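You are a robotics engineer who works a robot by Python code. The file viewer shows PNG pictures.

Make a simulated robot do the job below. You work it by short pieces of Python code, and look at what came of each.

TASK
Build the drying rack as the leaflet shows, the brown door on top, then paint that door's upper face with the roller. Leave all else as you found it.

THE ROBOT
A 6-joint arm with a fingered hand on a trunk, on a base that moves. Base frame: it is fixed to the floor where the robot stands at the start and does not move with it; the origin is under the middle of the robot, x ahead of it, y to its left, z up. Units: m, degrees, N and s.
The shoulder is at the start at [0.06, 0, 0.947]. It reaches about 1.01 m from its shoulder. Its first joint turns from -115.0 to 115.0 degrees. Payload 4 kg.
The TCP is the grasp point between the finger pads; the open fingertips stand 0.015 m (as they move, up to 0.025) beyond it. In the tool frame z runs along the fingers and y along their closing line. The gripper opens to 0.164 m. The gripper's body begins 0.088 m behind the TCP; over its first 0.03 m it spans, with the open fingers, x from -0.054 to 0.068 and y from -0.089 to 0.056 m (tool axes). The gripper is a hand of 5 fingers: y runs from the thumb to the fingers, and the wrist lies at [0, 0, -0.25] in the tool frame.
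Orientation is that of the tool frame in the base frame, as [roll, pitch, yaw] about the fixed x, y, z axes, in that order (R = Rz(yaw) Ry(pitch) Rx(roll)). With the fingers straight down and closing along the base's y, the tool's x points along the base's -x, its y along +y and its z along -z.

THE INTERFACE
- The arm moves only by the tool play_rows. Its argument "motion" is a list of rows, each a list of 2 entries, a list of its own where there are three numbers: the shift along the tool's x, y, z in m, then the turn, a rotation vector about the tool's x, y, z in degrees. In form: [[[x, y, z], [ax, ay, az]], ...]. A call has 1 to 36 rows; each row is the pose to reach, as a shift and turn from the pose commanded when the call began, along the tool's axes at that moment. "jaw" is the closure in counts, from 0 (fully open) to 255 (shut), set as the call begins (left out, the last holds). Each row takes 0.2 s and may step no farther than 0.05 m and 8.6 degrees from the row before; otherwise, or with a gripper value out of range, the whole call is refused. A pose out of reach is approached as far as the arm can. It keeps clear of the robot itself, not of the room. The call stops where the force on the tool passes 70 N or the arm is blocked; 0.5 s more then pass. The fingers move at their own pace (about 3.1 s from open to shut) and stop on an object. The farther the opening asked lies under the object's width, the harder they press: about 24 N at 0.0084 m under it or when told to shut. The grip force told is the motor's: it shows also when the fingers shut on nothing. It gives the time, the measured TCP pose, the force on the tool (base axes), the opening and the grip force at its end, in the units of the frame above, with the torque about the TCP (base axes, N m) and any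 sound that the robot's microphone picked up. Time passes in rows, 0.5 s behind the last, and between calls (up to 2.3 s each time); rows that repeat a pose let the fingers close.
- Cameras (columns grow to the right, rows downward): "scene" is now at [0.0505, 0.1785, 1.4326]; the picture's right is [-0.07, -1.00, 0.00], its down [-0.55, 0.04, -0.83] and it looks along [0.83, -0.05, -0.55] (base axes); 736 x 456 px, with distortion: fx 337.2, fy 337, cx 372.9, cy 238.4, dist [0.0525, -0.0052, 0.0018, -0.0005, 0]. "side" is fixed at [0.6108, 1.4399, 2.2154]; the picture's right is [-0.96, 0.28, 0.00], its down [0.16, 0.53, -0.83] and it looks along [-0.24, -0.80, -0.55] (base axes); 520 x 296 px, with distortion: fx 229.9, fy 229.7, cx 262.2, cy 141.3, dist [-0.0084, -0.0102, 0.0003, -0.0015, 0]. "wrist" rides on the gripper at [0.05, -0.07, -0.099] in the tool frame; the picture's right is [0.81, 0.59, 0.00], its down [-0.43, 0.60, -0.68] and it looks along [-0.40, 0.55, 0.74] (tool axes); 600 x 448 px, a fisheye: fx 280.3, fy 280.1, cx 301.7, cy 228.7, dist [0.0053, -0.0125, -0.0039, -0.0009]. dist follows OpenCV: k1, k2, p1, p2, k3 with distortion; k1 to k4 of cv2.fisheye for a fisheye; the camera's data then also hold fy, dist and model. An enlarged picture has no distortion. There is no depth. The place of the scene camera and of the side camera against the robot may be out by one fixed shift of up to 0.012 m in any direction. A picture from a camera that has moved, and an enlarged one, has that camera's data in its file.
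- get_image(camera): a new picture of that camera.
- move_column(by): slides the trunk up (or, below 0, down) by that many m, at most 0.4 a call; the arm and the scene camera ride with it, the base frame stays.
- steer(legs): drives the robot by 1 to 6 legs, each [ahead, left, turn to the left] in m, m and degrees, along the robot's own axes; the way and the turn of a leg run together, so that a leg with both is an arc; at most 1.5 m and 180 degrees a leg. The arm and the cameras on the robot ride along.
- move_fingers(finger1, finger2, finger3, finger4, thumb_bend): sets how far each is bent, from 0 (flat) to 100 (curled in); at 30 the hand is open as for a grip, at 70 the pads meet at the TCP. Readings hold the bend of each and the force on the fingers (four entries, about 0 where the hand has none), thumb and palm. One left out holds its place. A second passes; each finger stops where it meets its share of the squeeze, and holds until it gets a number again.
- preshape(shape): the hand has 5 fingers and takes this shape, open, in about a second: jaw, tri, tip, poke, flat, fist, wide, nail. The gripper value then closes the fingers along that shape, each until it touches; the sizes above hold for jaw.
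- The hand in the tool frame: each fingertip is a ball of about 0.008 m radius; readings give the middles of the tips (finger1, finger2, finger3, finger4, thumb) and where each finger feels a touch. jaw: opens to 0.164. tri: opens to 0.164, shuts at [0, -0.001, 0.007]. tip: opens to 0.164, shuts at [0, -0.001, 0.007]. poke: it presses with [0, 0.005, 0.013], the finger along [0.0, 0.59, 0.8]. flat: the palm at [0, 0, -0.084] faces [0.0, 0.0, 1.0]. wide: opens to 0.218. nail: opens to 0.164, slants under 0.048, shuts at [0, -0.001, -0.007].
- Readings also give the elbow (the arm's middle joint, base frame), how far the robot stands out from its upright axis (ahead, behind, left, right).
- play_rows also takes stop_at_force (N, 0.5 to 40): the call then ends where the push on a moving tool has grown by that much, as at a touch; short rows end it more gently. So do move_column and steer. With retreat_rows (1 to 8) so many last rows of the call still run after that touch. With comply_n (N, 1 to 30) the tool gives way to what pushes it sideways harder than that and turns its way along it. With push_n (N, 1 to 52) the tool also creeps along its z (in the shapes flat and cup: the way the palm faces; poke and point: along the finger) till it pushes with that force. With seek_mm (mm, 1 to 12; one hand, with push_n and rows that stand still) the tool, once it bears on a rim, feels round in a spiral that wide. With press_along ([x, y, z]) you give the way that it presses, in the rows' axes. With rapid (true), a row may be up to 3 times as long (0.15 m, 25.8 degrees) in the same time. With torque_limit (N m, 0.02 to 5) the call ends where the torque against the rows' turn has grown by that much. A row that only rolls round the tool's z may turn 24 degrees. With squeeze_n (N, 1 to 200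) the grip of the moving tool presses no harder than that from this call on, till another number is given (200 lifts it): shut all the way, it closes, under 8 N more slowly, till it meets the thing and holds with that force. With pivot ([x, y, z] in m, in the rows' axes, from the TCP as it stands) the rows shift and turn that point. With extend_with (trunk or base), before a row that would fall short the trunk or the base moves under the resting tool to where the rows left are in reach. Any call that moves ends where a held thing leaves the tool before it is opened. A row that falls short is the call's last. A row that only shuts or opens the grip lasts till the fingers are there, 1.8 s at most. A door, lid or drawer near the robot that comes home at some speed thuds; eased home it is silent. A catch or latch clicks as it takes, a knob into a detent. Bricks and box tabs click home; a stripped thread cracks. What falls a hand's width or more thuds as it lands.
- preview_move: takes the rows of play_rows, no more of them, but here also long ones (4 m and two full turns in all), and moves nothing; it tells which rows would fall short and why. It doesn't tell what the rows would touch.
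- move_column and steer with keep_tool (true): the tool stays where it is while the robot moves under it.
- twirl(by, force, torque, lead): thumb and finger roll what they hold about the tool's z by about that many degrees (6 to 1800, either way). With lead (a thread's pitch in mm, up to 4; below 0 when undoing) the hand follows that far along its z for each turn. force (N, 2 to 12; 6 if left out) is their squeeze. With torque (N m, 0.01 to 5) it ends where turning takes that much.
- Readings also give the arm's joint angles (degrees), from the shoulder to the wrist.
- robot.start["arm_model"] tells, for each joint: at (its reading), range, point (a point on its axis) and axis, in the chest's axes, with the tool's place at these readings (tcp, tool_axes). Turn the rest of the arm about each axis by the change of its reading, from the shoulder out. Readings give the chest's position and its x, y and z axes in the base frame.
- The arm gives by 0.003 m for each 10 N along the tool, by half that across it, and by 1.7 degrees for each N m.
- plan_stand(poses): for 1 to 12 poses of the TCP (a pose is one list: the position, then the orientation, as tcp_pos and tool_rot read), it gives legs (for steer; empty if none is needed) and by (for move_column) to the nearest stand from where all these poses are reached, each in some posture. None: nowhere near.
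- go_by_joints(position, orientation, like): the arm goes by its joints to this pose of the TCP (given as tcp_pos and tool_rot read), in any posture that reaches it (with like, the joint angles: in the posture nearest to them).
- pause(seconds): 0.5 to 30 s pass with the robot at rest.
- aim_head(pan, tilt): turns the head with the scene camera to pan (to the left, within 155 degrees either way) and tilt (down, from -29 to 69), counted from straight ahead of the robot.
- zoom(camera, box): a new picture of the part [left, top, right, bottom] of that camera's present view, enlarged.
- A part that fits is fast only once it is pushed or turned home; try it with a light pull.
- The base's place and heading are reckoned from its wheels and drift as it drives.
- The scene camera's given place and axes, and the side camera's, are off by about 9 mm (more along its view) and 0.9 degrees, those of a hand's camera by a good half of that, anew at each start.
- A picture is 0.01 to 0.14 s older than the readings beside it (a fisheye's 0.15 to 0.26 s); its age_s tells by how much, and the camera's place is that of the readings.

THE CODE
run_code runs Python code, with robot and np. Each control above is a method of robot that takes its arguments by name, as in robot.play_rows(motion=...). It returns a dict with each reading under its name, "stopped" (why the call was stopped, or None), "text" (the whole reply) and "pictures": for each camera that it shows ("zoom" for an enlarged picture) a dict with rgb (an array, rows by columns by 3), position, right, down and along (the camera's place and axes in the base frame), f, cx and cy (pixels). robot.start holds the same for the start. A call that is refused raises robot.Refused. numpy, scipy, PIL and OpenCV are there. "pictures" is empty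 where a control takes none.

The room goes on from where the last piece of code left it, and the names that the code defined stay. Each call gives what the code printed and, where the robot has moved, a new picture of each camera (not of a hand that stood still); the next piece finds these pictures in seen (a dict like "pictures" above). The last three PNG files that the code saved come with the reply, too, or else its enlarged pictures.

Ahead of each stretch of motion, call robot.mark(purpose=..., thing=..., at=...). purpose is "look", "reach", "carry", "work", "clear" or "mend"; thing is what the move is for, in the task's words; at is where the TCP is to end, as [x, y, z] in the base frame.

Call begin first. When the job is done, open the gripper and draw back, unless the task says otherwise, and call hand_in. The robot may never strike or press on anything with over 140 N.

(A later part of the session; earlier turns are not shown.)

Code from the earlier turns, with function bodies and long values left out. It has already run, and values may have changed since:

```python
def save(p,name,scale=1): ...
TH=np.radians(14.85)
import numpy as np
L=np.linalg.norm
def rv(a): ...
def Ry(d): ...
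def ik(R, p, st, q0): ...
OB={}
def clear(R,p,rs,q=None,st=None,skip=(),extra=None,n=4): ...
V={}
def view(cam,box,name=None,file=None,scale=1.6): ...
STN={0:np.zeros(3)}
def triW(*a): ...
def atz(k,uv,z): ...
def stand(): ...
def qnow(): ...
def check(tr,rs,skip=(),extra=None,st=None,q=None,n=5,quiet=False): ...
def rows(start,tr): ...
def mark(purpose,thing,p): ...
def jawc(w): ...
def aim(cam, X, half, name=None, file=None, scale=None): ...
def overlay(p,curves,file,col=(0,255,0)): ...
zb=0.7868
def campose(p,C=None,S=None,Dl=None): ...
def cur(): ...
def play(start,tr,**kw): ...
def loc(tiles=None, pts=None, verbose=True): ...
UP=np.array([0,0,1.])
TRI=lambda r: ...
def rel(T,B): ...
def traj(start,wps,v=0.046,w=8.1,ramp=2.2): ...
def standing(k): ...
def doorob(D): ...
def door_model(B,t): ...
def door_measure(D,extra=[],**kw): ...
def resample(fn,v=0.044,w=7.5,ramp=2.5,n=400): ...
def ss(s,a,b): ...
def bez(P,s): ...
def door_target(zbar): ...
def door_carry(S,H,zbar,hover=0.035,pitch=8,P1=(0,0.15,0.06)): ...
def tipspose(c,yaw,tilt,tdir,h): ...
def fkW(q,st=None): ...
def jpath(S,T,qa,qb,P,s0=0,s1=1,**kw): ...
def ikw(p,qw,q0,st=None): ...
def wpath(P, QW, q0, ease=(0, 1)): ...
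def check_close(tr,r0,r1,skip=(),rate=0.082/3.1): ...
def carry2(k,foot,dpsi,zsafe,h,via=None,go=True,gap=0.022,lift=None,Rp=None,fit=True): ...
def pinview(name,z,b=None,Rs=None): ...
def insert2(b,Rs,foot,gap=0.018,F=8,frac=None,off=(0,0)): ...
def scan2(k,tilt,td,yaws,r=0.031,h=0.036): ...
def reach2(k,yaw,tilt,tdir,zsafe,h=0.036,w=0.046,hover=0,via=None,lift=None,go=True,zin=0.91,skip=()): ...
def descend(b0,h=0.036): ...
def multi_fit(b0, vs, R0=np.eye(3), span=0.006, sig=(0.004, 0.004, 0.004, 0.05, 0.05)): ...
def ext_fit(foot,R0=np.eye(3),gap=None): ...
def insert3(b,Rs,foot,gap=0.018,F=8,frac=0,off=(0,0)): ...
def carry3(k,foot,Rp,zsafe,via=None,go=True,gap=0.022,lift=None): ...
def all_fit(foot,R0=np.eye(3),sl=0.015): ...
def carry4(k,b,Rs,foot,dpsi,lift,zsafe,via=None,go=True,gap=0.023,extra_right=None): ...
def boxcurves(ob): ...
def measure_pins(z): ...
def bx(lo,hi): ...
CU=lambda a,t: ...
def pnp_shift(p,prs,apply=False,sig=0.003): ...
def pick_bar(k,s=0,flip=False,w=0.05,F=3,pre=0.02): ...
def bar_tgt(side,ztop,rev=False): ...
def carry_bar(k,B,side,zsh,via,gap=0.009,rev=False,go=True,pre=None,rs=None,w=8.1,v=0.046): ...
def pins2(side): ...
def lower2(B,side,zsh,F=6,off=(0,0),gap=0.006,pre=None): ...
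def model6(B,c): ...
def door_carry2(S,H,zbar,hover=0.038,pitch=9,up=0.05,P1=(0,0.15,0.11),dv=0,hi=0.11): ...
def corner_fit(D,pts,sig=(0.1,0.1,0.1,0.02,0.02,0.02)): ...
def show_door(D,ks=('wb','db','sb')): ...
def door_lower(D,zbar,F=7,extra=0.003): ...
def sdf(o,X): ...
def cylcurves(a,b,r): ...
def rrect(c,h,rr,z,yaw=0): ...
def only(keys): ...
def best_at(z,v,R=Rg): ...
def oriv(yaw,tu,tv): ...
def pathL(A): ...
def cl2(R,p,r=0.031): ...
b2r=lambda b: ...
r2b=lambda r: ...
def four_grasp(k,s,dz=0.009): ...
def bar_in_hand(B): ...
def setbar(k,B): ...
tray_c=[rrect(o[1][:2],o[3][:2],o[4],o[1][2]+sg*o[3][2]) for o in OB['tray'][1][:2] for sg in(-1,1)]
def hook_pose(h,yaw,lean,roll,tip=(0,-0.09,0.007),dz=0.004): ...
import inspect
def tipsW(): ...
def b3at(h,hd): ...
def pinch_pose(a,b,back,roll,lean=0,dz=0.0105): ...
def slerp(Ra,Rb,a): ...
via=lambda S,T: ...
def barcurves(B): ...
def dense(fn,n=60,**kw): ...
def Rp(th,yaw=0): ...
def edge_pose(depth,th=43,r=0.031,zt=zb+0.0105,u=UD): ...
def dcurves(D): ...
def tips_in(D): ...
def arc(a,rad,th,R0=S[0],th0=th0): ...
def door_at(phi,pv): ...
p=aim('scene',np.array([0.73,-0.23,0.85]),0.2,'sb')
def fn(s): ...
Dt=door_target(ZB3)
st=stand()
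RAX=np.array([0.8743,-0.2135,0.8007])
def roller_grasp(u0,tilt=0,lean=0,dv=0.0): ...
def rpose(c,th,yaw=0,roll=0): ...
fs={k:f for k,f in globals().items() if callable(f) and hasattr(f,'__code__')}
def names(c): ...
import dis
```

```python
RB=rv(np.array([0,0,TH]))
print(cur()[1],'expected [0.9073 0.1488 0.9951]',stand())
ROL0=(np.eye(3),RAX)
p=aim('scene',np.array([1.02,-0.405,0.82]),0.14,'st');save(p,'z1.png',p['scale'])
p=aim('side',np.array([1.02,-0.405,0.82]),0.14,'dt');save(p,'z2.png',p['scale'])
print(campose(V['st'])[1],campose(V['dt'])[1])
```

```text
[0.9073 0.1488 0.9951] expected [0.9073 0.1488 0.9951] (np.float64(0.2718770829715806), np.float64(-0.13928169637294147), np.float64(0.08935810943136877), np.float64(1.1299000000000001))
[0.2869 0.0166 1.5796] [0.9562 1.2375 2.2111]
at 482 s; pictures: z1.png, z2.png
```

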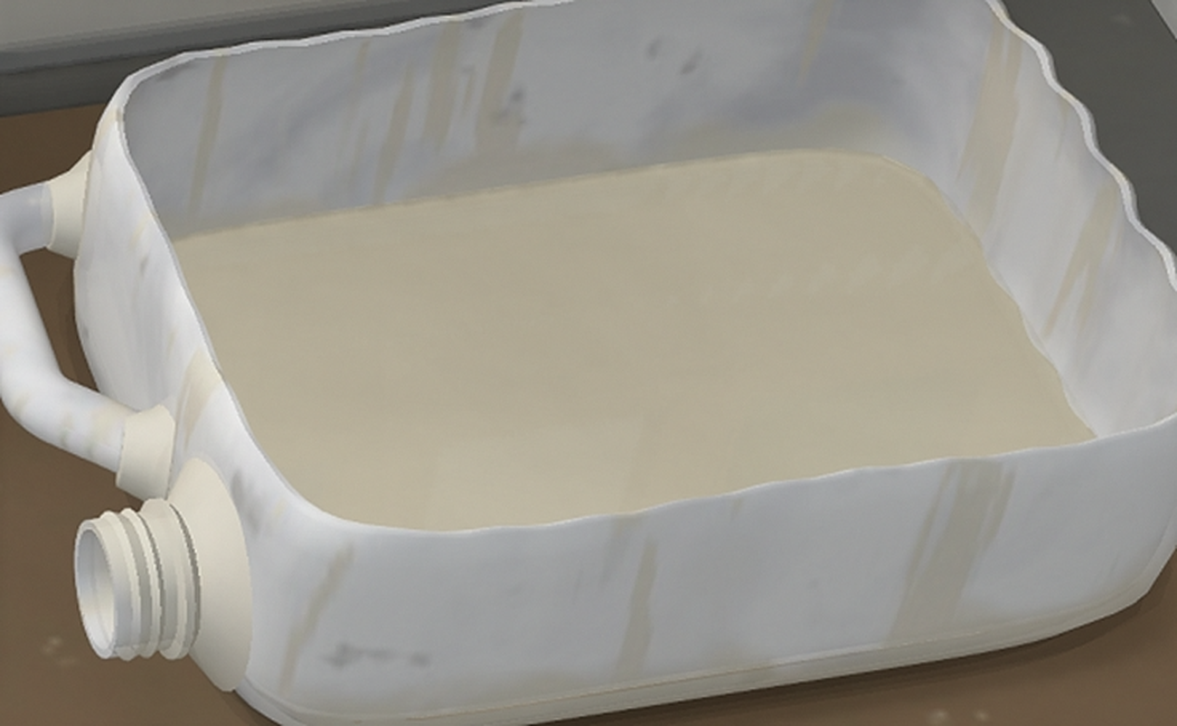

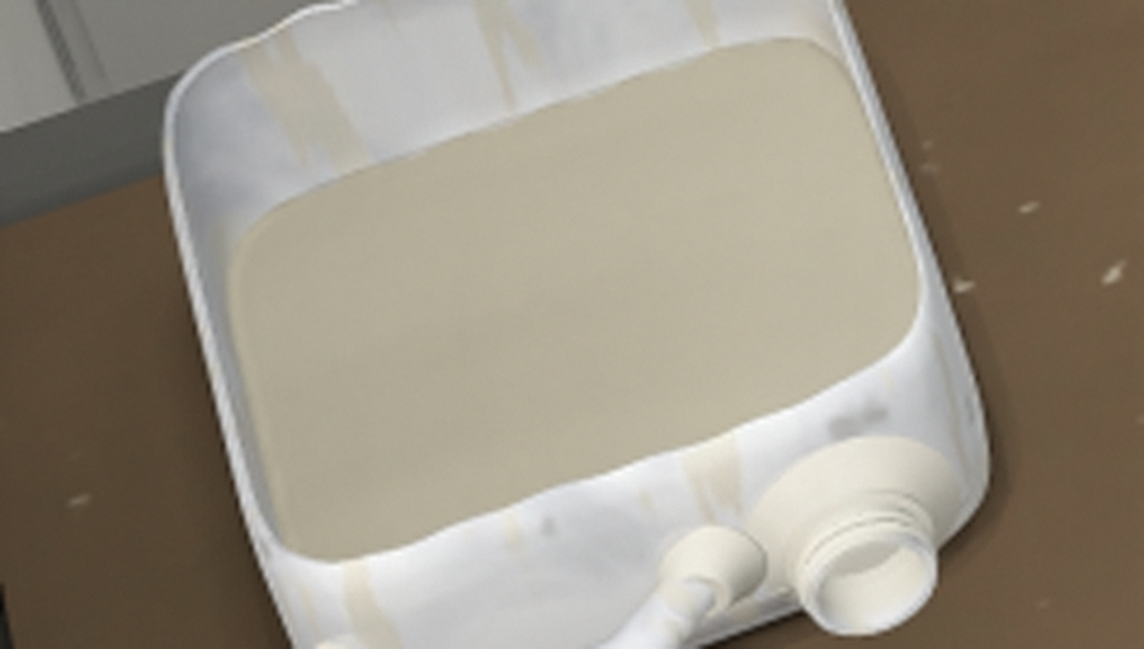

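```python
for z in (0.795,0.80,0.805,0.81,0.815):
    print(z,'far u scene',[atz('st',uv,z)[0].round(4) for uv in [(300,215),(700,157)]],'side',[atz('dt',uv,z)[0].round(4) for uv in [(245,390),(270,510)]],
      ' right v scene',[atz('st',uv,z)[:2].round(4).tolist() for uv in [(985,250),(1060,385)]],'side',[atz('dt',uv,z)[:2].round(4).tolist() for uv in [(420,148),(650,68)]])
print(triW(('st',(981,222)),('dt',(365,160)))) 
print([atz('st',uv,0.857).round(4) for uv in [(150,68),(520,5),(1090,130),(1170,270),(1100,437),(470,532),(215,370),(135,170)]])
print([atz('dt',uv,0.857).round(4) for uv in [(168,130),(245,510),(340,562),(800,405),(920,270),(840,20),(260,35)]])
```

```text
0.795 far u scene [np.float64(1.109), np.float64(1.1102)] side [np.float64(1.1024), np.float64(1.1031)]  right v scene [[1.0643, -0.527], [1.0162, -0.5258]] side [[1.0472, -0.5306], [0.9863, -0.5315]]
0.8 far u scene [np.float64(1.1038), np.float64(1.1049)] side [np.float64(1.1019), np.float64(1.1026)]  right v scene [[1.0593, -0.5235], [1.0115, -0.5224]] side [[1.0469, -0.5243], [0.9862, -0.5252]]
0.805 far u scene [np.float64(1.0986), np.float64(1.0997)] side [np.float64(1.1014), np.float64(1.1021)]  right v scene [[1.0544, -0.5201], [1.0069, -0.5189]] side [[1.0465, -0.5181], [0.9861, -0.519]]
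0.81 far u scene [np.float64(1.0933), np.float64(1.0944)] side [np.float64(1.1009), np.float64(1.1015)]  right v scene [[1.0494, -0.5166], [1.0022, -0.5155]] side [[1.0462, -0.5118], [0.986, -0.5127]]
0.815 far u scene [np.float64(1.0881), np.float64(1.0892)] side [np.float64(1.1004), np.float64(1.101)]  right v scene [[1.0444, -0.5131], [0.9976, -0.512]] side [[1.0459, -0.5056], [0.9859, -0.5065]]
(array([ 1.0607, -0.5204,  0.8069]), array([0.0013, 0.0013]))
[array([ 1.0996, -0.317 ,  0.857 ]), array([ 1.1045, -0.4096,  0.857 ]), array([ 1.0365, -0.5241,  0.857 ]), array([ 0.9885, -0.5223,  0.857 ]), array([ 0.9416, -0.485 ,  0.857 ]), array([ 0.9409, -0.3406,  0.857 ]), array([ 0.9993, -0.3018,  0.857 ]), array([ 1.066 , -0.3034,  0.857 ])]
[array([ 1.0998, -0.4949,  0.857 ]), array([ 1.1021, -0.3381,  0.857 ]), array([ 1.0843, -0.3073,  0.857 ]), array([ 0.9752, -0.3042,  0.857 ]), array([ 0.9387, -0.3382,  0.857 ]), array([ 0.9372, -0.4473,  0.857 ]), array([ 1.0733, -0.5217,  0.857 ])]
at 482 s; pictures: none, as the robot has not moved
```

```python
TRAYSOLID=OB['tray']
TRAYW=('u',[bx([0.933,-0.529,zb],[0.942,-0.297,0.859]),bx([1.100,-0.529,zb],[1.108,-0.297,0.859]),bx([0.933,-0.529,zb],[1.108,-0.520,0.859]),bx([0.933,-0.307,zb],[1.108,-0.297,0.859])]+list(TRAYSOLID[1][2:]))
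def roller_sph():
    o=[[0,y,0,0.0138] for y in np.linspace(-0.034,0.034,9)]+[[x_,0,-0.0037,0.0105] for x_ in np.linspace(0.087,0.188,11)]
    o+=[[0,0.049,0,0.003],[0.018,0.049,0,0.003],[0.035,0.049,0,0.003],[0.041,0.025,-0.002,0.003],[0.047,0,-0.003,0.003],[0.062,0,-0.003,0.003]]
    return np.array(o)
def roller_held(H): o=roller_sph();return np.c_[o[:,:3]@H[0].T+H[1],o[:,3]]
G=roller_grasp(1.003,2);HR=rel(G,ROL0)
OB['tray']=TRAYW;ROB=OB.pop('roller');RSR=[0.093,0.018,0.018,0.093,0.018]
for psi in (-50,-70,-90):
  for th in (45,55):
    dvec=np.array([np.cos(np.radians(psi)),np.sin(np.radians(psi)),0])
    for s in (-0.045,0.045):
        c=np.array([1.015,-0.385,0.806])+dvec*s
        T=rpose(c,th,psi);q,e=ik(T[0],T[1],st,np.array([20,50,60,-40,40,-40.]));print(psi,th,c.round(3),q.round(),round(e,2),clear(T[0],T[1],RSR,q,st,skip=('bench',),extra=roller_held(HR),n=2))
OB['roller']=ROB;OB['tray']=TRAYSOLID
```

```text
-50 45 [ 0.986 -0.351  0.806] [ 14.  50.  82. -67.  26.   3.] 0.0 [(0.0042, 'tray', 'held'), (0.0792, 'sample', 'f3')]
-50 45 [ 1.044 -0.419  0.806] [ 18.  62.  59. -48.  29. -21.] 0.0 [(-0.0004, 'tray', 'held'), (0.0214, 'sample', 'f3')]
-50 55 [ 0.986 -0.351  0.806] [ 11.  47.  91. -97.  30.  34.] 0.0 [(0.0042, 'tray', 'held'), (0.0952, 'sample', 'held')]
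-50 55 [ 1.044 -0.419  0.806] [ 16.  57.  72. -83.  27.  15.] 0.0 [(0.0026, 'tray', 'held'), (0.0373, 'sample', 'held')]
-70 45 [ 1.    -0.343  0.806] [ 11.  55.  73. -58.  43.  10.] 0.0 [(0.0103, 'tray', 'held'), (0.0847, 'sample', 'f3')]
-70 45 [ 1.03  -0.427  0.806] [ 17.  64.  56. -52.  44.  -4.] 0.0 [(0.0121, 'tray', 'held'), (0.0539, 'sample', 'f3')]
-70 55 [ 1.    -0.343  0.806] [  8.  54.  79. -75.  47.  27.] 0.0 [(0.0103, 'tray', 'held'), (0.0933, 'sample', 'f3')]
-70 55 [ 1.03  -0.427  0.806] [ 14.  61.  65. -71.  44.  16.] 0.0 [(0.0137, 'tray', 'held'), (0.0626, 'sample', 'f3')]
-90 45 [ 1.015 -0.34   0.806] [ 10.  62.  59. -50.  61.  16.] 0.0 [(0.0192, 'tray', 'held'), (0.0735, 'sill', 'arm')]
-90 45 [ 1.015 -0.43   0.806] [ 17.  67.  51. -49.  59.   8.] 0.0 [(0.0123, 'tray', 'held'), (0.0905, 'sample', 'body')]
-90 55 [ 1.015 -0.34   0.806] [  6.  63.  61. -60.  66.  25.] 0.0 [(0.0192, 'tray', 'held'), (0.0691, 'sill', 'arm')]
-90 55 [ 1.015 -0.43   0.806] [ 13.  66.  55. -62.  62.  19.] 0.0 [(0.0252, 'tray', 'held'), (0.0751, 'sill', 'arm')]
at 482 s; pictures: none, as the robot has not moved
```

```python
S=cur();q0=qnow();st=stand()
S1=(S[0],S[1]-UP*0.0015)
S2=(Ry(3)@S[0],S1[1]+np.array([-0.078,0.002,0.002]))
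qa,e=ik(S2[0],S2[1],st,q0)
Gh=(G[0],G[1]+UP*0.05);qb,e=ik(Gh[0],Gh[1],st,np.array([6,60,60,0,60,-96.]));print(qa.round(),qb.round())
P=[S2[1],S2[1]+[-0.06,0,0.01],np.array([0.76,-0.02,1.09]),np.array([0.99,-0.21,1.02]),Gh[1]+UP*0.06,Gh[1]]
def wfn(P,QW,q0,ease=(0,1),n=60):
    q=np.array(q0,float);ps=[]
    for s in np.linspace(0,1,n):
        p=bez(P,s);R,q=ikw(p,bez(QW,ss(s,*ease)),q);ps.append((R,p))
    return ps
def interp(ps):
    n=len(ps)
    def g(s):
        i=min(int(s*(n-1)),n-2);a_=s*(n-1)-i
        return slerp(ps[i][0],ps[i+1][0],a_),ps[i][1]*(1-a_)+ps[i+1][1]*a_
    return g
ps=[(slerp(S1[0],S2[0],a_),S1[1]+(S2[1]-S1[1])*a_) for a_ in np.linspace(0,1,10)[:-1]]+wfn(P,[qa[3:],np.array([-70,45,-55.]),qb[3:]],qa,(0,0.9))
tr=resample(interp(ps),v=0.04,w=7.5)
check(tr[:5],TRI(0.026));check(tr[5:],TRI(0.026),q=qa)
```

```text
[ -48.   30.  131. -130.   65.  -15.] [  6.  58.  64.  -0.  60. -96.]
5 rows; ik err 0.0 qmin [ -49.   20.  122. -137.   61.  -24.] qmax [ -41.   36.  137. -117.   65.  -15.] dq 9.0 
   [(0.0023, 'br3', 't2', 4), (0.0034, 'door3', 't3', 1), (0.0054, 'door2', 'f2', 0), (0.0072, 'nr3', 't2', 4), (0.0178, 'bl3', 'body', 0)]
18 rows; ik err 0.0 qmin [ -47.   16.   64. -108.   54.  -96.] qmax [  6.  58. 136.  -0.  60. -29.] dq 8.0 
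   [(0.0015, 'nr3', 't3', 1), (0.0039, 'br3', 'f3', 0), (0.0127, 'door3', 'f3', 5), (0.0281, 'tray', 'f5', 17), (0.0353, 'roller', 't3', 17)]
at 482 s; pictures: none, as the robot has not moved
```

```python
S1=(S[0],S[1]-UP*0.001)
S2=(Ry(2)@S[0],S1[1]+np.array([-0.080,0.003,0.001]));qa,e=ik(S2[0],S2[1],st,q0)
P=[S2[1],S2[1]+[-0.03,0,0.03],np.array([0.79,0.16,1.12]),np.array([0.84,-0.05,1.13]),np.array([0.99,-0.21,1.02]),Gh[1]+UP*0.07,Gh[1]]
ps=[(slerp(S1[0],S2[0],a_),S1[1]+(S2[1]-S1[1])*a_) for a_ in np.linspace(0,1,14)[:-1]]+wfn(P,[qa[3:],np.array([-70,45,-55.]),qb[3:]],qa,(0.03,0.9))
tr=resample(interp(ps),v=0.04,w=7.5)
check(tr[:4],TRI(0.025));check(tr[4:],TRI(0.026),q=qa)
print(robot.preview_move(motion=rows(S,tr))['text'][:200])
```

```text
4 rows; ik err 0.0 qmin [ -49.   26.  122. -137.   64.  -15.] qmax [ -41.   36.  134. -129.   66.  -14.] dq 5.0 
   [(0.0025, 'door3', 't3', 1), (0.0052, 'br3', 'body', 0), (0.0063, 'door2', 'f2', 0), (0.0137, 'nr3', 'body', 0), (0.0177, 'bl3', 'body', 0)]
20 rows; ik err 0.0 qmin [ -50.   13.   64. -119.   54.  -96.] qmax [  6.  58. 134.  -0.  63. -22.] dq 9.0 
   [(0.0272, 'br3', 'f2', 0), (0.0281, 'tray', 'f5', 19), (0.0291, 'nr3', 'f2', 0), (0.0353, 'roller', 't3', 19), (0.0362, 'door3', 't3', 0)]
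every row is in reach
fingertips at the last pose, as now bent (base frame): [[0.941, -0.011, 0.851], [1.01, 0.049, 0.847], [1.023, 0.053, 0.846], [1.115, 0.034, 0.844], [1.024, 0.027, 0.847]]
at 482 s; pictures: scene, wrist, side
```

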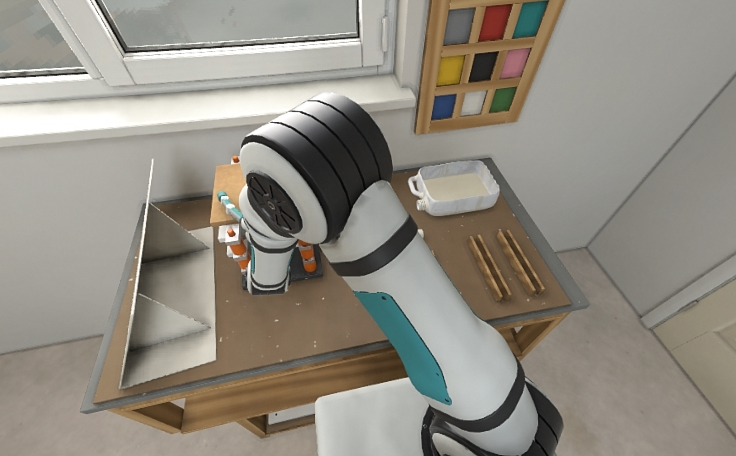

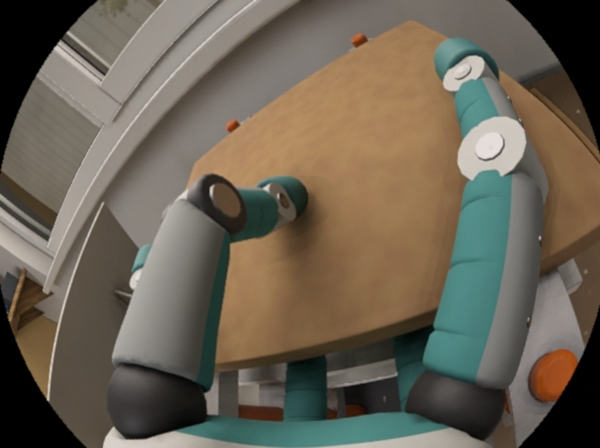

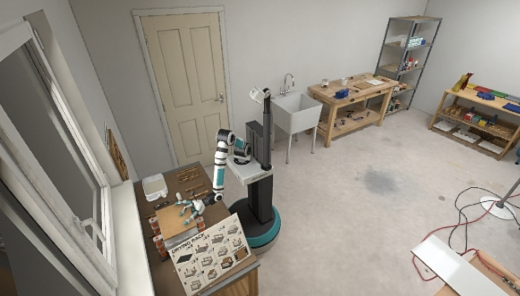

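```python
mark('clear','brown door',S2[1])
S1=(S[0],S[1]-UP*0.002)
r=play(S,[S1]*4,jaw=jawc(0.037));print(r['fingertips'])
D=door_measure(Dt,widths=(0.004,0.002,0.0012,0.0008),sig=(0.002,0.002,0.03,0.005,0.005,0.001));show_door(D);print(tips_in(D))
```

```text
t 482.9 stop None p [0.9069 0.1482 0.9929] F [-0.1  0.9  0.5] M [ 0.02  0.01 -0.01] w 0.0387 gf 0.0 bend [12.0, 61.0, 61.0, 12.0, 60.0] ff [0.0, 0.0, 0.0, 0.0, 0.0, 0.0] q [ -40.1   36.1  121.4 -137.6   63.5  -15. ] chest z 1.13
   read-pred [-0.6 -0.9 -0.2] [0.02 0.12 0.05]
   >> ['mean force: [-0.47, -0.18, 1.27]']
   off target [-0.3 -0.6 -0.2]
[[0.1057, -0.035, -0.0051], [0.015, 0.0208, 0.0068], [-0.0158, 0.021, 0.0071], [-0.1054, -0.0345, -0.0061], [-0.0003, -0.0278, 0.0056]]
  edges [11, 104, 14] med 0.36 moved [0.2 0.4 0.3] [ 0.02 -0.06  0.17]
  door [0.9497 0.1521 0.9918] x [ 0.0066 -1.      0.0011] normal [-0.0004  0.0011  1.    ] in hand [-2.  -5.8 42.6] [9.2 2.2 0.1]
  door [0.9497 0.1521 0.9918] yaw 0.38 pitch -0.0 roll 0.1 far edge [1.0493 0.1527 0.9844]
[[ 109.2  -38.3   36.3]
 [  18.4  -38.9  -20.6]
 [ -12.4  -39.8  -20.8]
 [-101.7  -47.3   36.2]
 [   2.9  -32.9   27.6]]
at 483 s; pictures: scene, wrist, side, z1.png, z2.png, z3.png
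```

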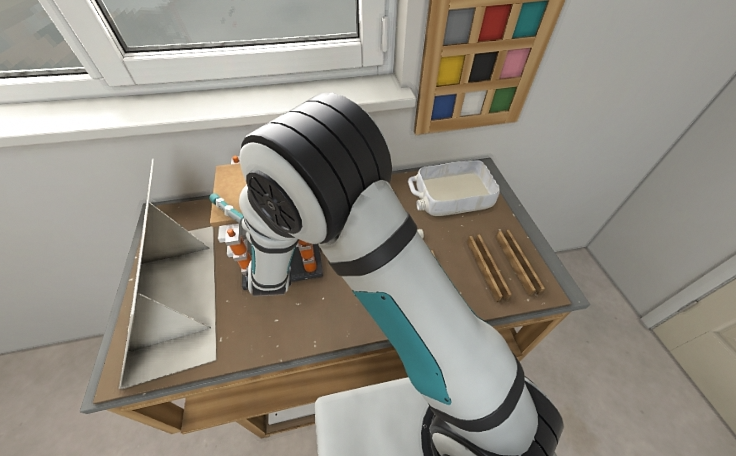

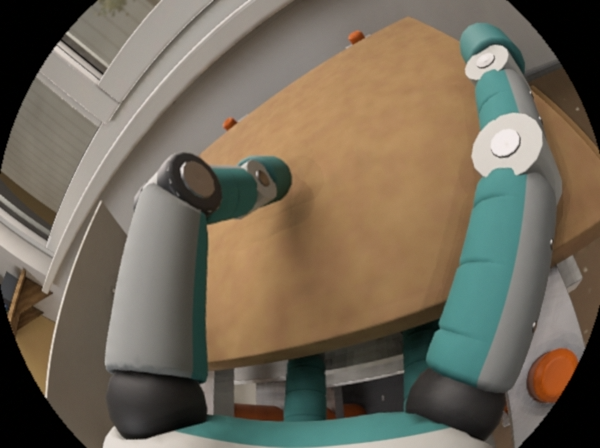

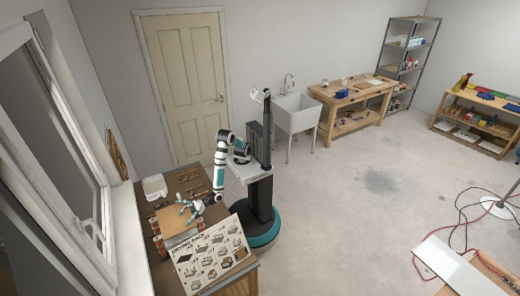

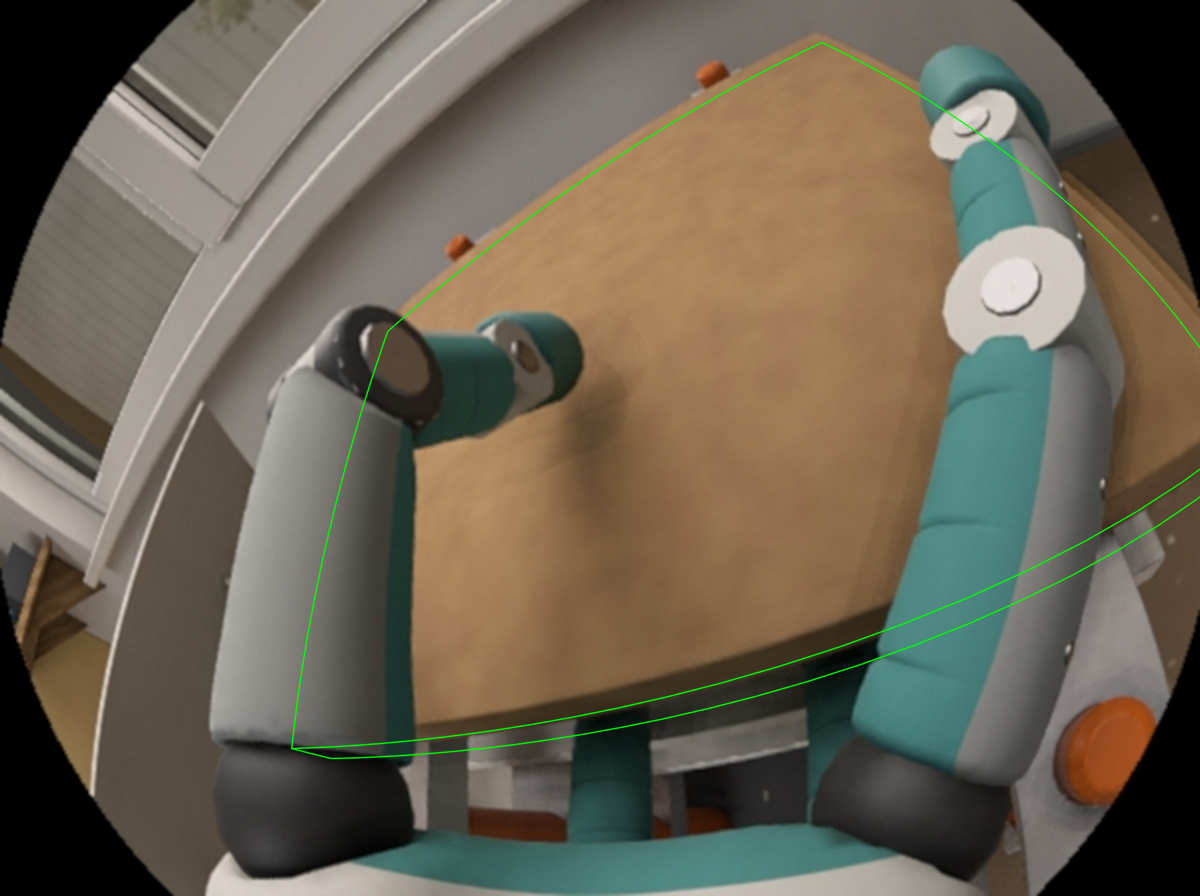

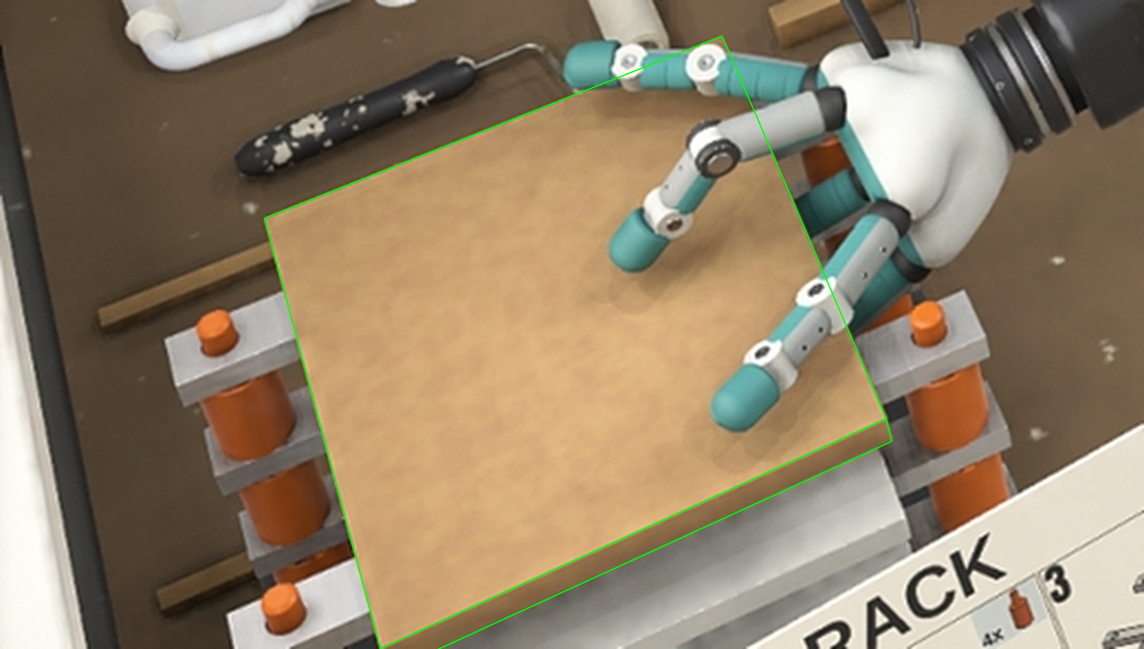

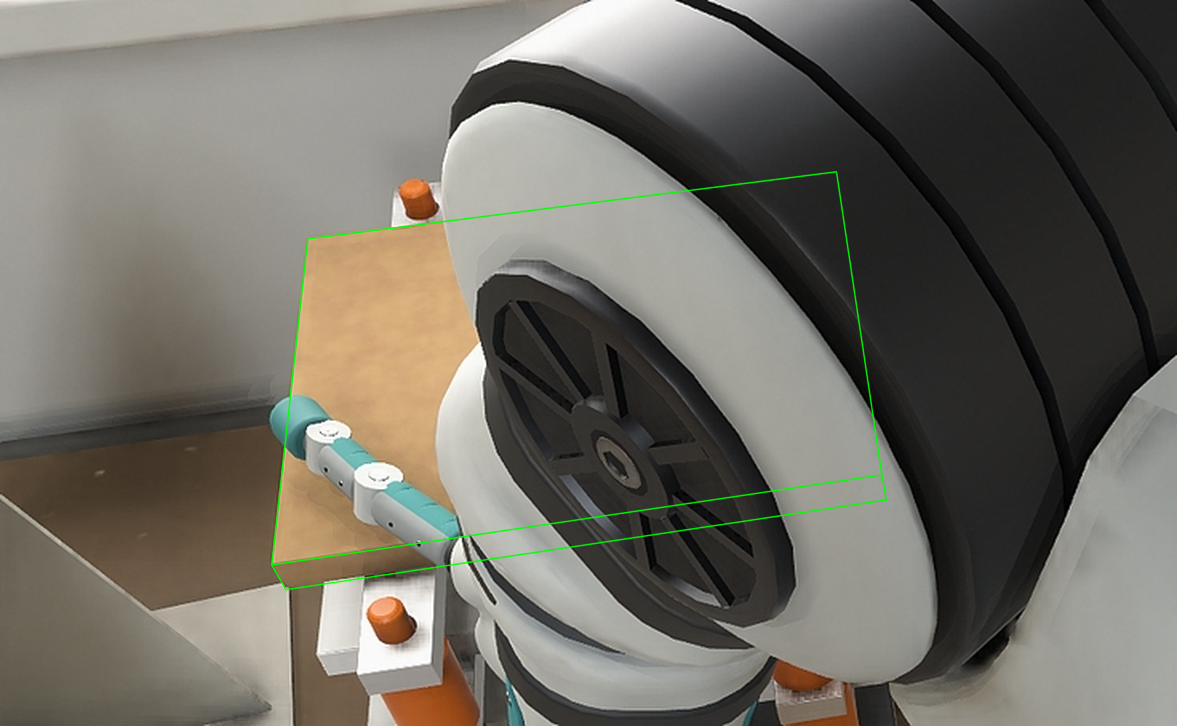

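```python
D3=D;S=cur();q0=qnow()
S2=(Ry(2)@S[0],S[1]+np.array([-0.080,0.003,0.002]));qa,e=ik(S2[0],S2[1],st,q0)
P=[S2[1],S2[1]+[-0.03,0,0.03],np.array([0.79,0.16,1.12]),np.array([0.84,-0.05,1.13]),np.array([0.99,-0.21,1.02]),Gh[1]+UP*0.07,Gh[1]]
ps=[(slerp(S[0],S2[0],a_),S[1]+(S2[1]-S[1])*a_) for a_ in np.linspace(0,1,14)[:-1]]
tr1=resample(interp(ps+[S2]),v=0.022,w=7.5,ramp=1.5)
r=play(S,tr1)
print(r['force'],r['finger forces'])
if L(r['force'])<3:
    S=cur();qa=qnow();P[0]=S[1]
    tr=resample(interp(wfn(P,[qa[3:],np.array([-70,45,-55.]),qb[3:]],qa,(0.03,0.9))),v=0.042,w=7.5)
    e,bb,_=check(tr,TRI(0.027))
    if bb[0][0]>0.004:
        mark('reach','roller',G[1]);r=play(S,tr);loc()
def roller_curves(T):
    R,c=T;W=lambda P:np.array(P)@R.T+c;o=[]
    for y in(-0.04,0.04): o.append(W([[0.0138*np.cos(a_),y,0.0138*np.sin(a_)] for a_ in np.linspace(0,2*np.pi,30)]))
    o.append(W(np.linspace([0,-0.04,0],[0,0.049,0],10)))
    for y in(-0.0105,0.0105): o.append(W(np.linspace([0.087,y-0.0007,-0.0037],[0.188,y-0.0007,-0.0037],20)))
    o.append(W(np.linspace([0.047,-0.0007,-0.0037],[0.198,-0.0007,-0.0037],20)))
    return o
p=view('wrist',None,'wb',None,2);overlay(p,roller_curves(ROL0),'z1.png')
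p=aim('side',np.array([0.95,0.15,0.96]),0.24,'d_pre');overlay(p,dcurves(D3),'z2.png')
p=aim('scene',np.array([0.95,0.15,0.93]),0.22,'s_pre');save(p,'z3.png',p['scale'])
```

```text
t 484.5 stop None p [0.8273 0.1512 0.9951] F [ 0.1 -0.5  0.1] M [ 0.01  0.03 -0.01] w 0.0363 gf 0.1 bend [0.0, 61.0, 61.0, 0.0, 61.0] ff [0.0, 0.0, 0.1, 0.0, 0.0, 0.0] q [ -47.9   30.   131.5 -130.3   66.2  -13.8] chest z 1.1308
   read-pred [1.1 0.3 0.5] [0.31 0.18 0.14]
   off target [ 0.4 -0.   0.2]
[0.2, -0.5, 0.1] [0.0, 0.0, 0.1, 0.0, 0.0, 0.0]
21 rows; ik err 0.0 qmin [ -50.   13.   63. -130.   54.  -96.] qmax [  6.  58. 134.  -0.  66. -14.] dq 10.0 
   [(0.0159, 'door3', 't2', 0), (0.0207, 'br3', 'f2', 0), (0.0247, 'nr3', 'f2', 0), (0.0251, 'bl3', 'f3', 0), (0.0277, 'tray', 'f5', 20)]
t 489.8 stop None p [ 1.0007 -0.2093  0.8525] F [0.4 1.2 0.8] M [-0.   -0.01  0.  ] w 0.0364 gf 0.1 bend [0.0, 61.0, 61.0, 0.0, 61.0] ff [0.1, 0.0, 0.0, 0.0, 0.0, 0.0] q [  5.9  57.3  64.9  -0.2  59.6 -95.7] chest z 1.1294
   off target [-2.5  2.7 -1.9]
   loc 8 specks rms 0.63 delta [-0.2 -0.2  0.7] [ 0.03 -0.1  -0.08] sd [0.3 0.3 0.4] p [ 1.0006 -0.2094  0.8532]
at 490 s; pictures: scene, wrist, side, z1.png, z2.png, z3.png
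```

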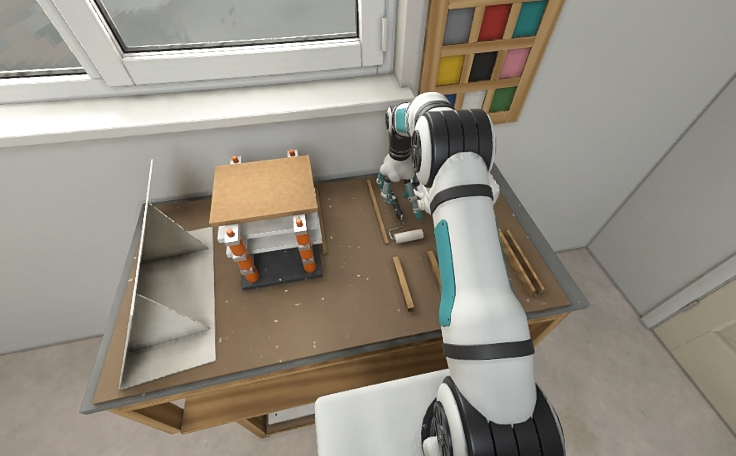

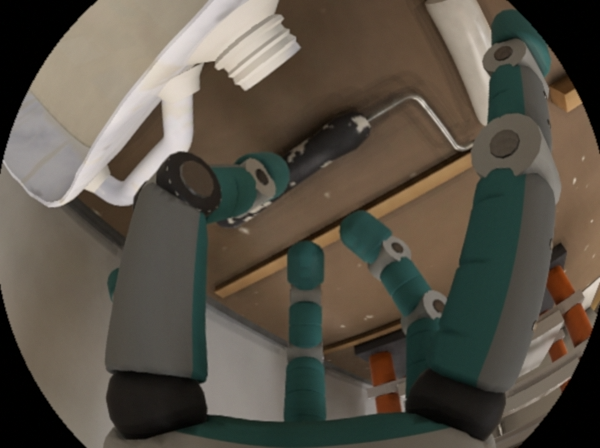

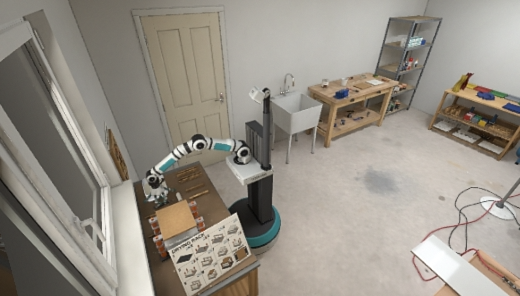

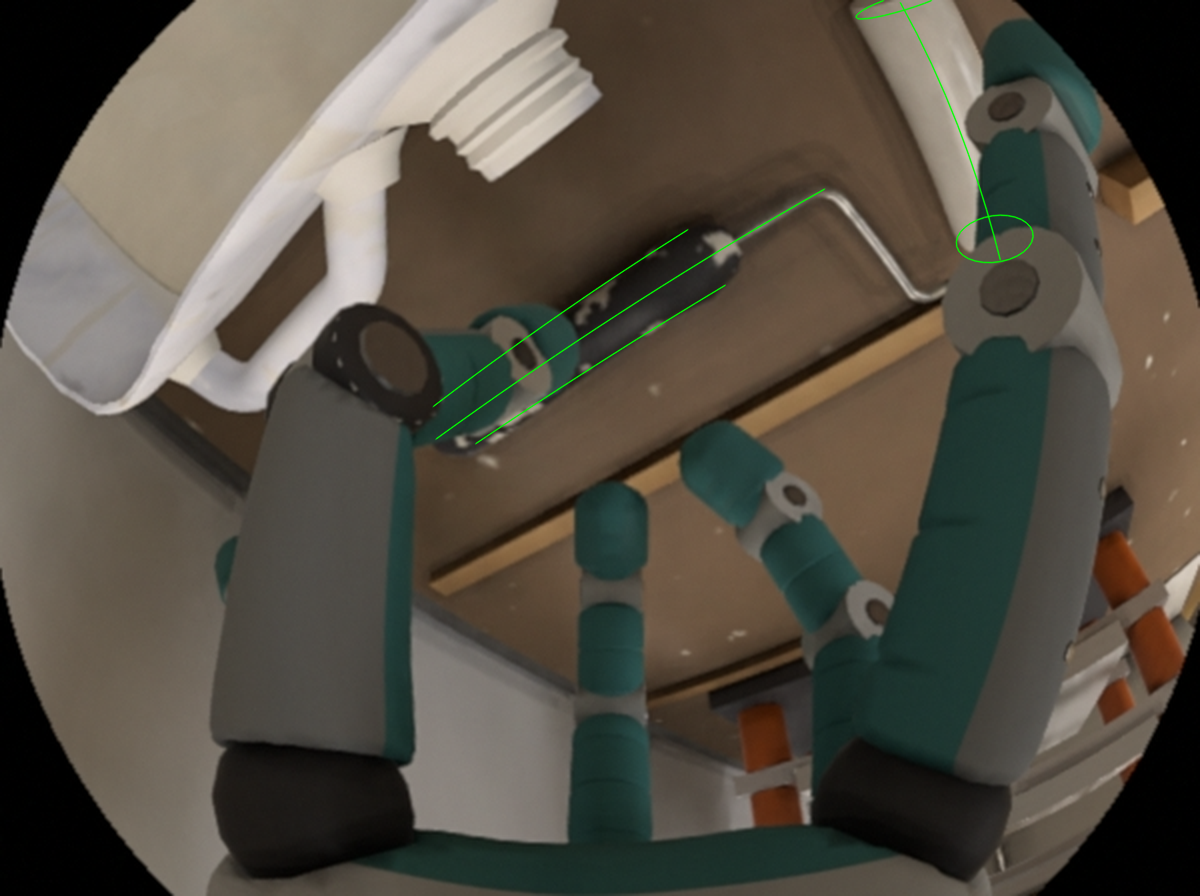

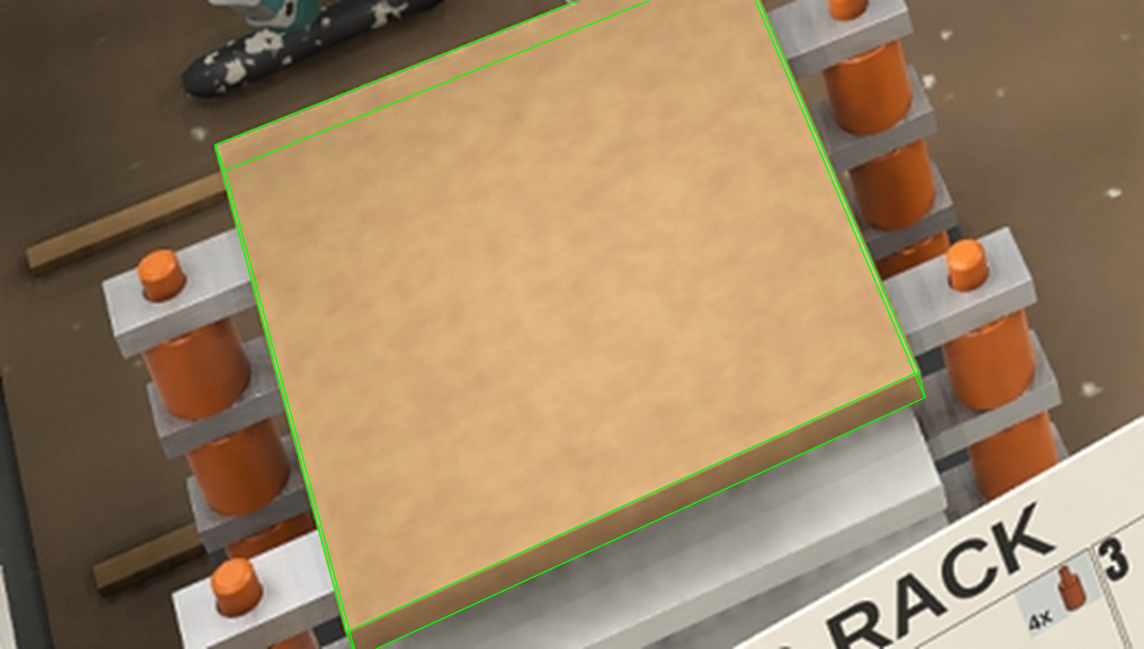

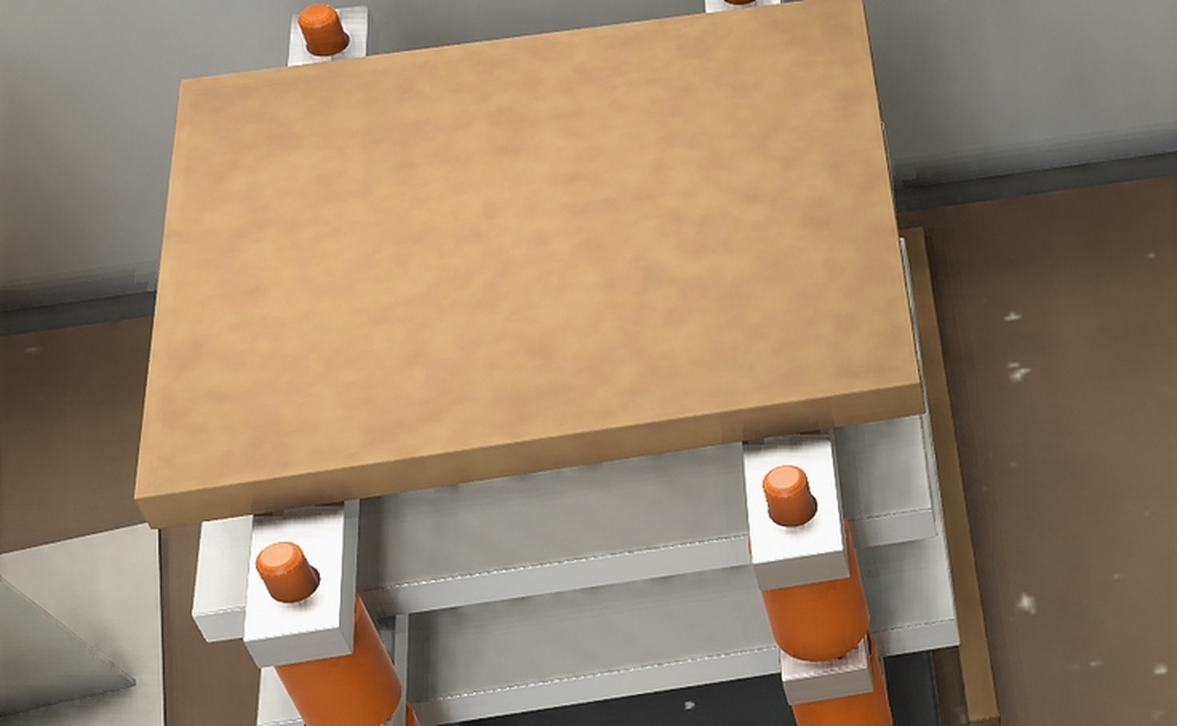

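```python
S=cur();G=roller_grasp(1.003,2,dv=-0.0003);print(G[1])
Gp=G[1]+[-0.001,0,0]
tr=traj(S,[(G[0],Gp+UP*0.02,0.008,0.012),(G[0],Gp+UP*0.004,0.002,0.005),(G[0],Gp-UP*0.004,0,0.003)],ramp=1)
r=play(S,tr,stop_at_force=2.5);loc()
print(tipsW().round(4),r['fingertips'])
p=view('wrist',None,'wb',None,2);overlay(p,roller_curves(ROL0),'z1.png')
```

```text
[ 1.0032 -0.2123  0.8044]
t 492.9 stop stopped in row 10: the force on the tool changed by as much as was asked; the commanded pose now lies on the row's line, as far along as the tool got p [ 1.0053 -0.2144  0.8046] F [ 0.4 -0.1  0. ] M [ 0.02 -0.04  0.04] w 0.0367 gf 0.1 bend [0.0, 61.0, 61.0, 0.0, 61.0] ff [0.0, 0.0, 0.4, 0.1, 0.5, 0.1] q [  6.2  62.8  62.2  -0.2  56.8 -96. ] chest z 1.1293
   >> ['touch: [-, -, [-0.0189, 0.0176, 0.0144], -, [-0.0046, -0.0288, 0.0152]]', "stopped in row 10: the force on the tool changed by as much as was asked; the commanded pose now lies on the row's line, as far along as the tool got"]
   off target [ 3.1 -2.1  4.1]
   loc: too few specks
[[ 0.8947 -0.2501  0.8175]
 [ 0.9901 -0.1936  0.7983]
 [ 1.021  -0.1935  0.7977]
 [ 1.1169 -0.2498  0.8094]
 [ 1.0049 -0.2403  0.7983]] [[0.111, -0.0358, -0.0091], [0.015, 0.0208, 0.0068], [-0.0159, 0.0209, 0.0063], [-0.1114, -0.0353, -0.0087], [0.0002, -0.0259, 0.0063]]
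at 493 s; pictures: scene, wrist, side, z1.png
```

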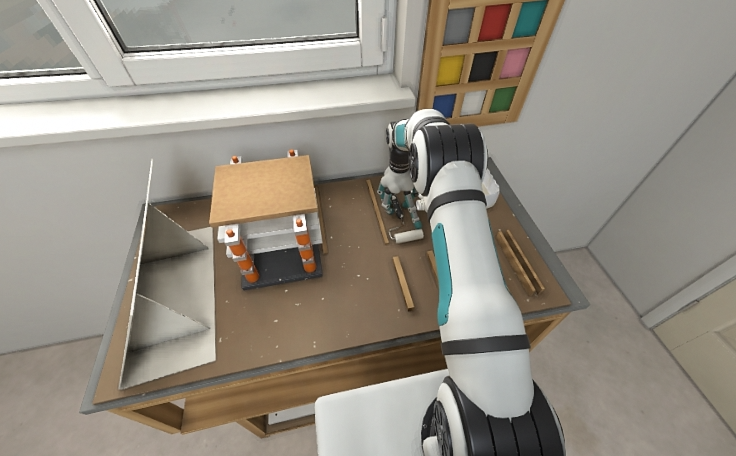

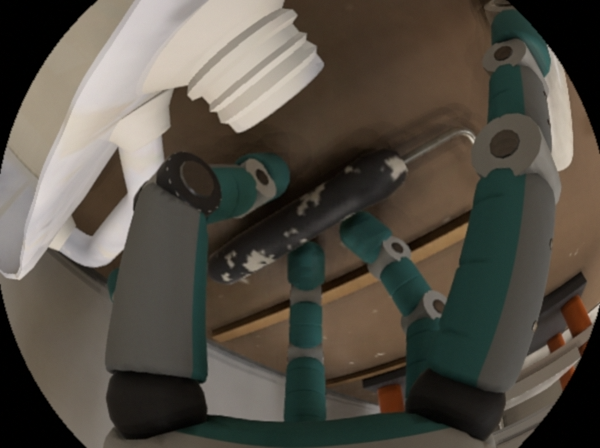

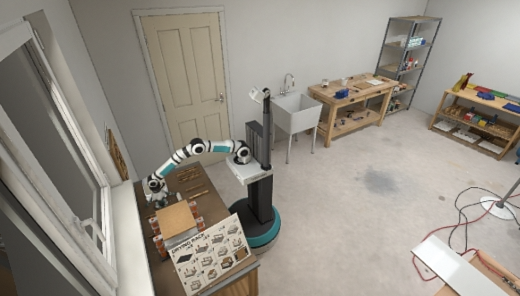

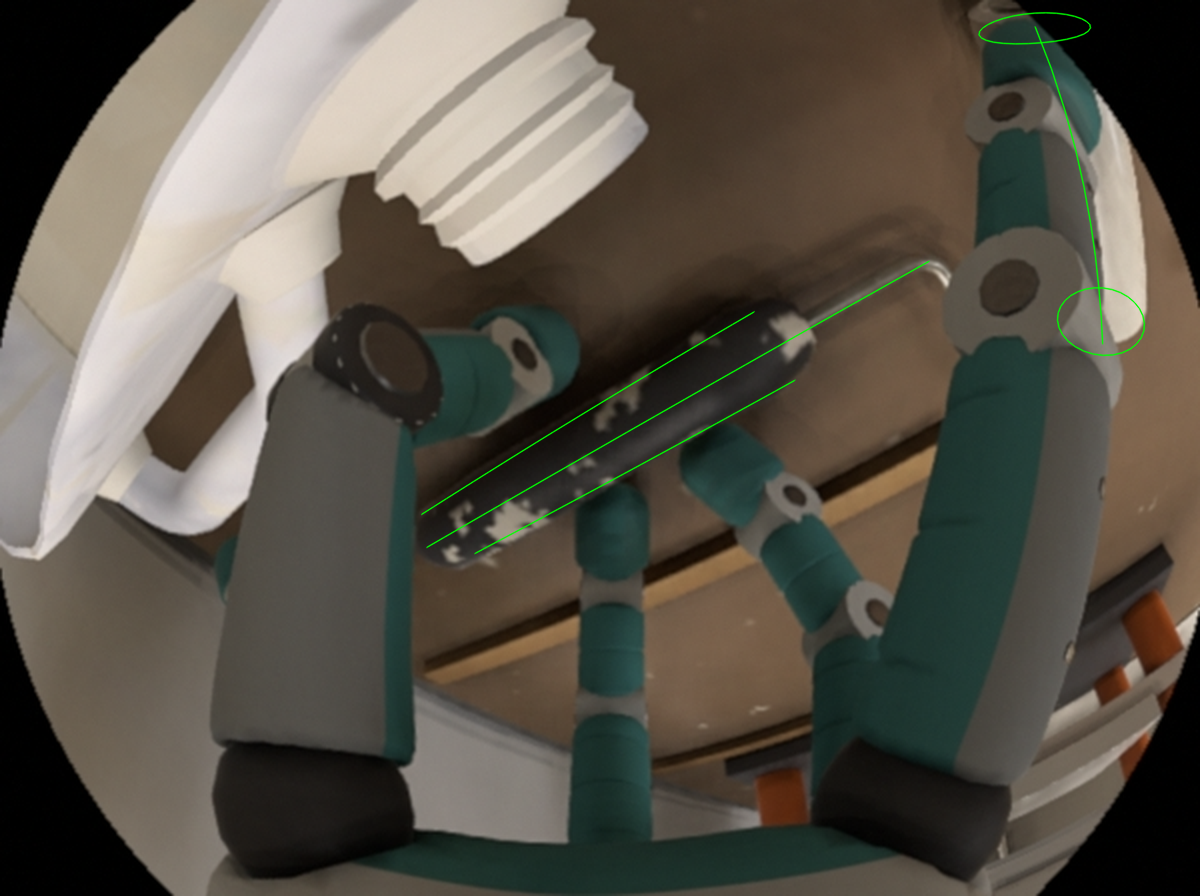

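```python
S=cur();T=(S[0],S[1]+[0,0.0016,-0.0008])
r=play(S,[T]*4,jaw=255);print(r['fingertips']);print(tipsW().round(4))
p=view('wrist',None,'wb',None,2);overlay(p,roller_curves(ROL0),'z1.png')
p=aim('scene',np.array([0.97,-0.214,0.81]),0.13,'sb');overlay(p,roller_curves(ROL0),'z2.png')
```

```text
t 494.2 stop None p [ 1.0048 -0.2131  0.8035] F [ 0.3 -0.1  0.3] M [ 0.01 -0.04 -0.01] w 0.0198 gf 24.0 bend [11.0, 66.0, 67.0, 11.0, 65.0] ff [0.0, 10.5, 9.7, 0.1, 20.9, 0.0] q [  6.2  62.8  62.3  -0.2  56.8 -95.9] chest z 1.1293
   read-pred [-1.7 -0.4 -0.7] [-0.01  0.01  0.  ]
   >> ['mean force: [0.39, 0.02, 2.3]', 'touch: [-, [0.0078, 0.0093, 0.0045], [-0.0078, 0.0089, 0.0036], -, [0.0, -0.0106, 0.0044]]']
   off target [-0.5 -0.3 -0.3]
[[0.1073, -0.0349, -0.0057], [0.0079, 0.0141, 0.0056], [-0.0075, 0.0145, 0.005], [-0.1072, -0.0345, -0.0061], [0.0003, -0.0167, 0.0058]]
[[ 0.8978 -0.2479  0.8129]
 [ 0.9967 -0.199   0.7982]
 [ 1.0122 -0.1986  0.7982]
 [ 1.1121 -0.2476  0.8059]
 [ 1.0043 -0.2298  0.7977]]
at 494 s; pictures: scene, wrist, side, z1.png, z2.png
```

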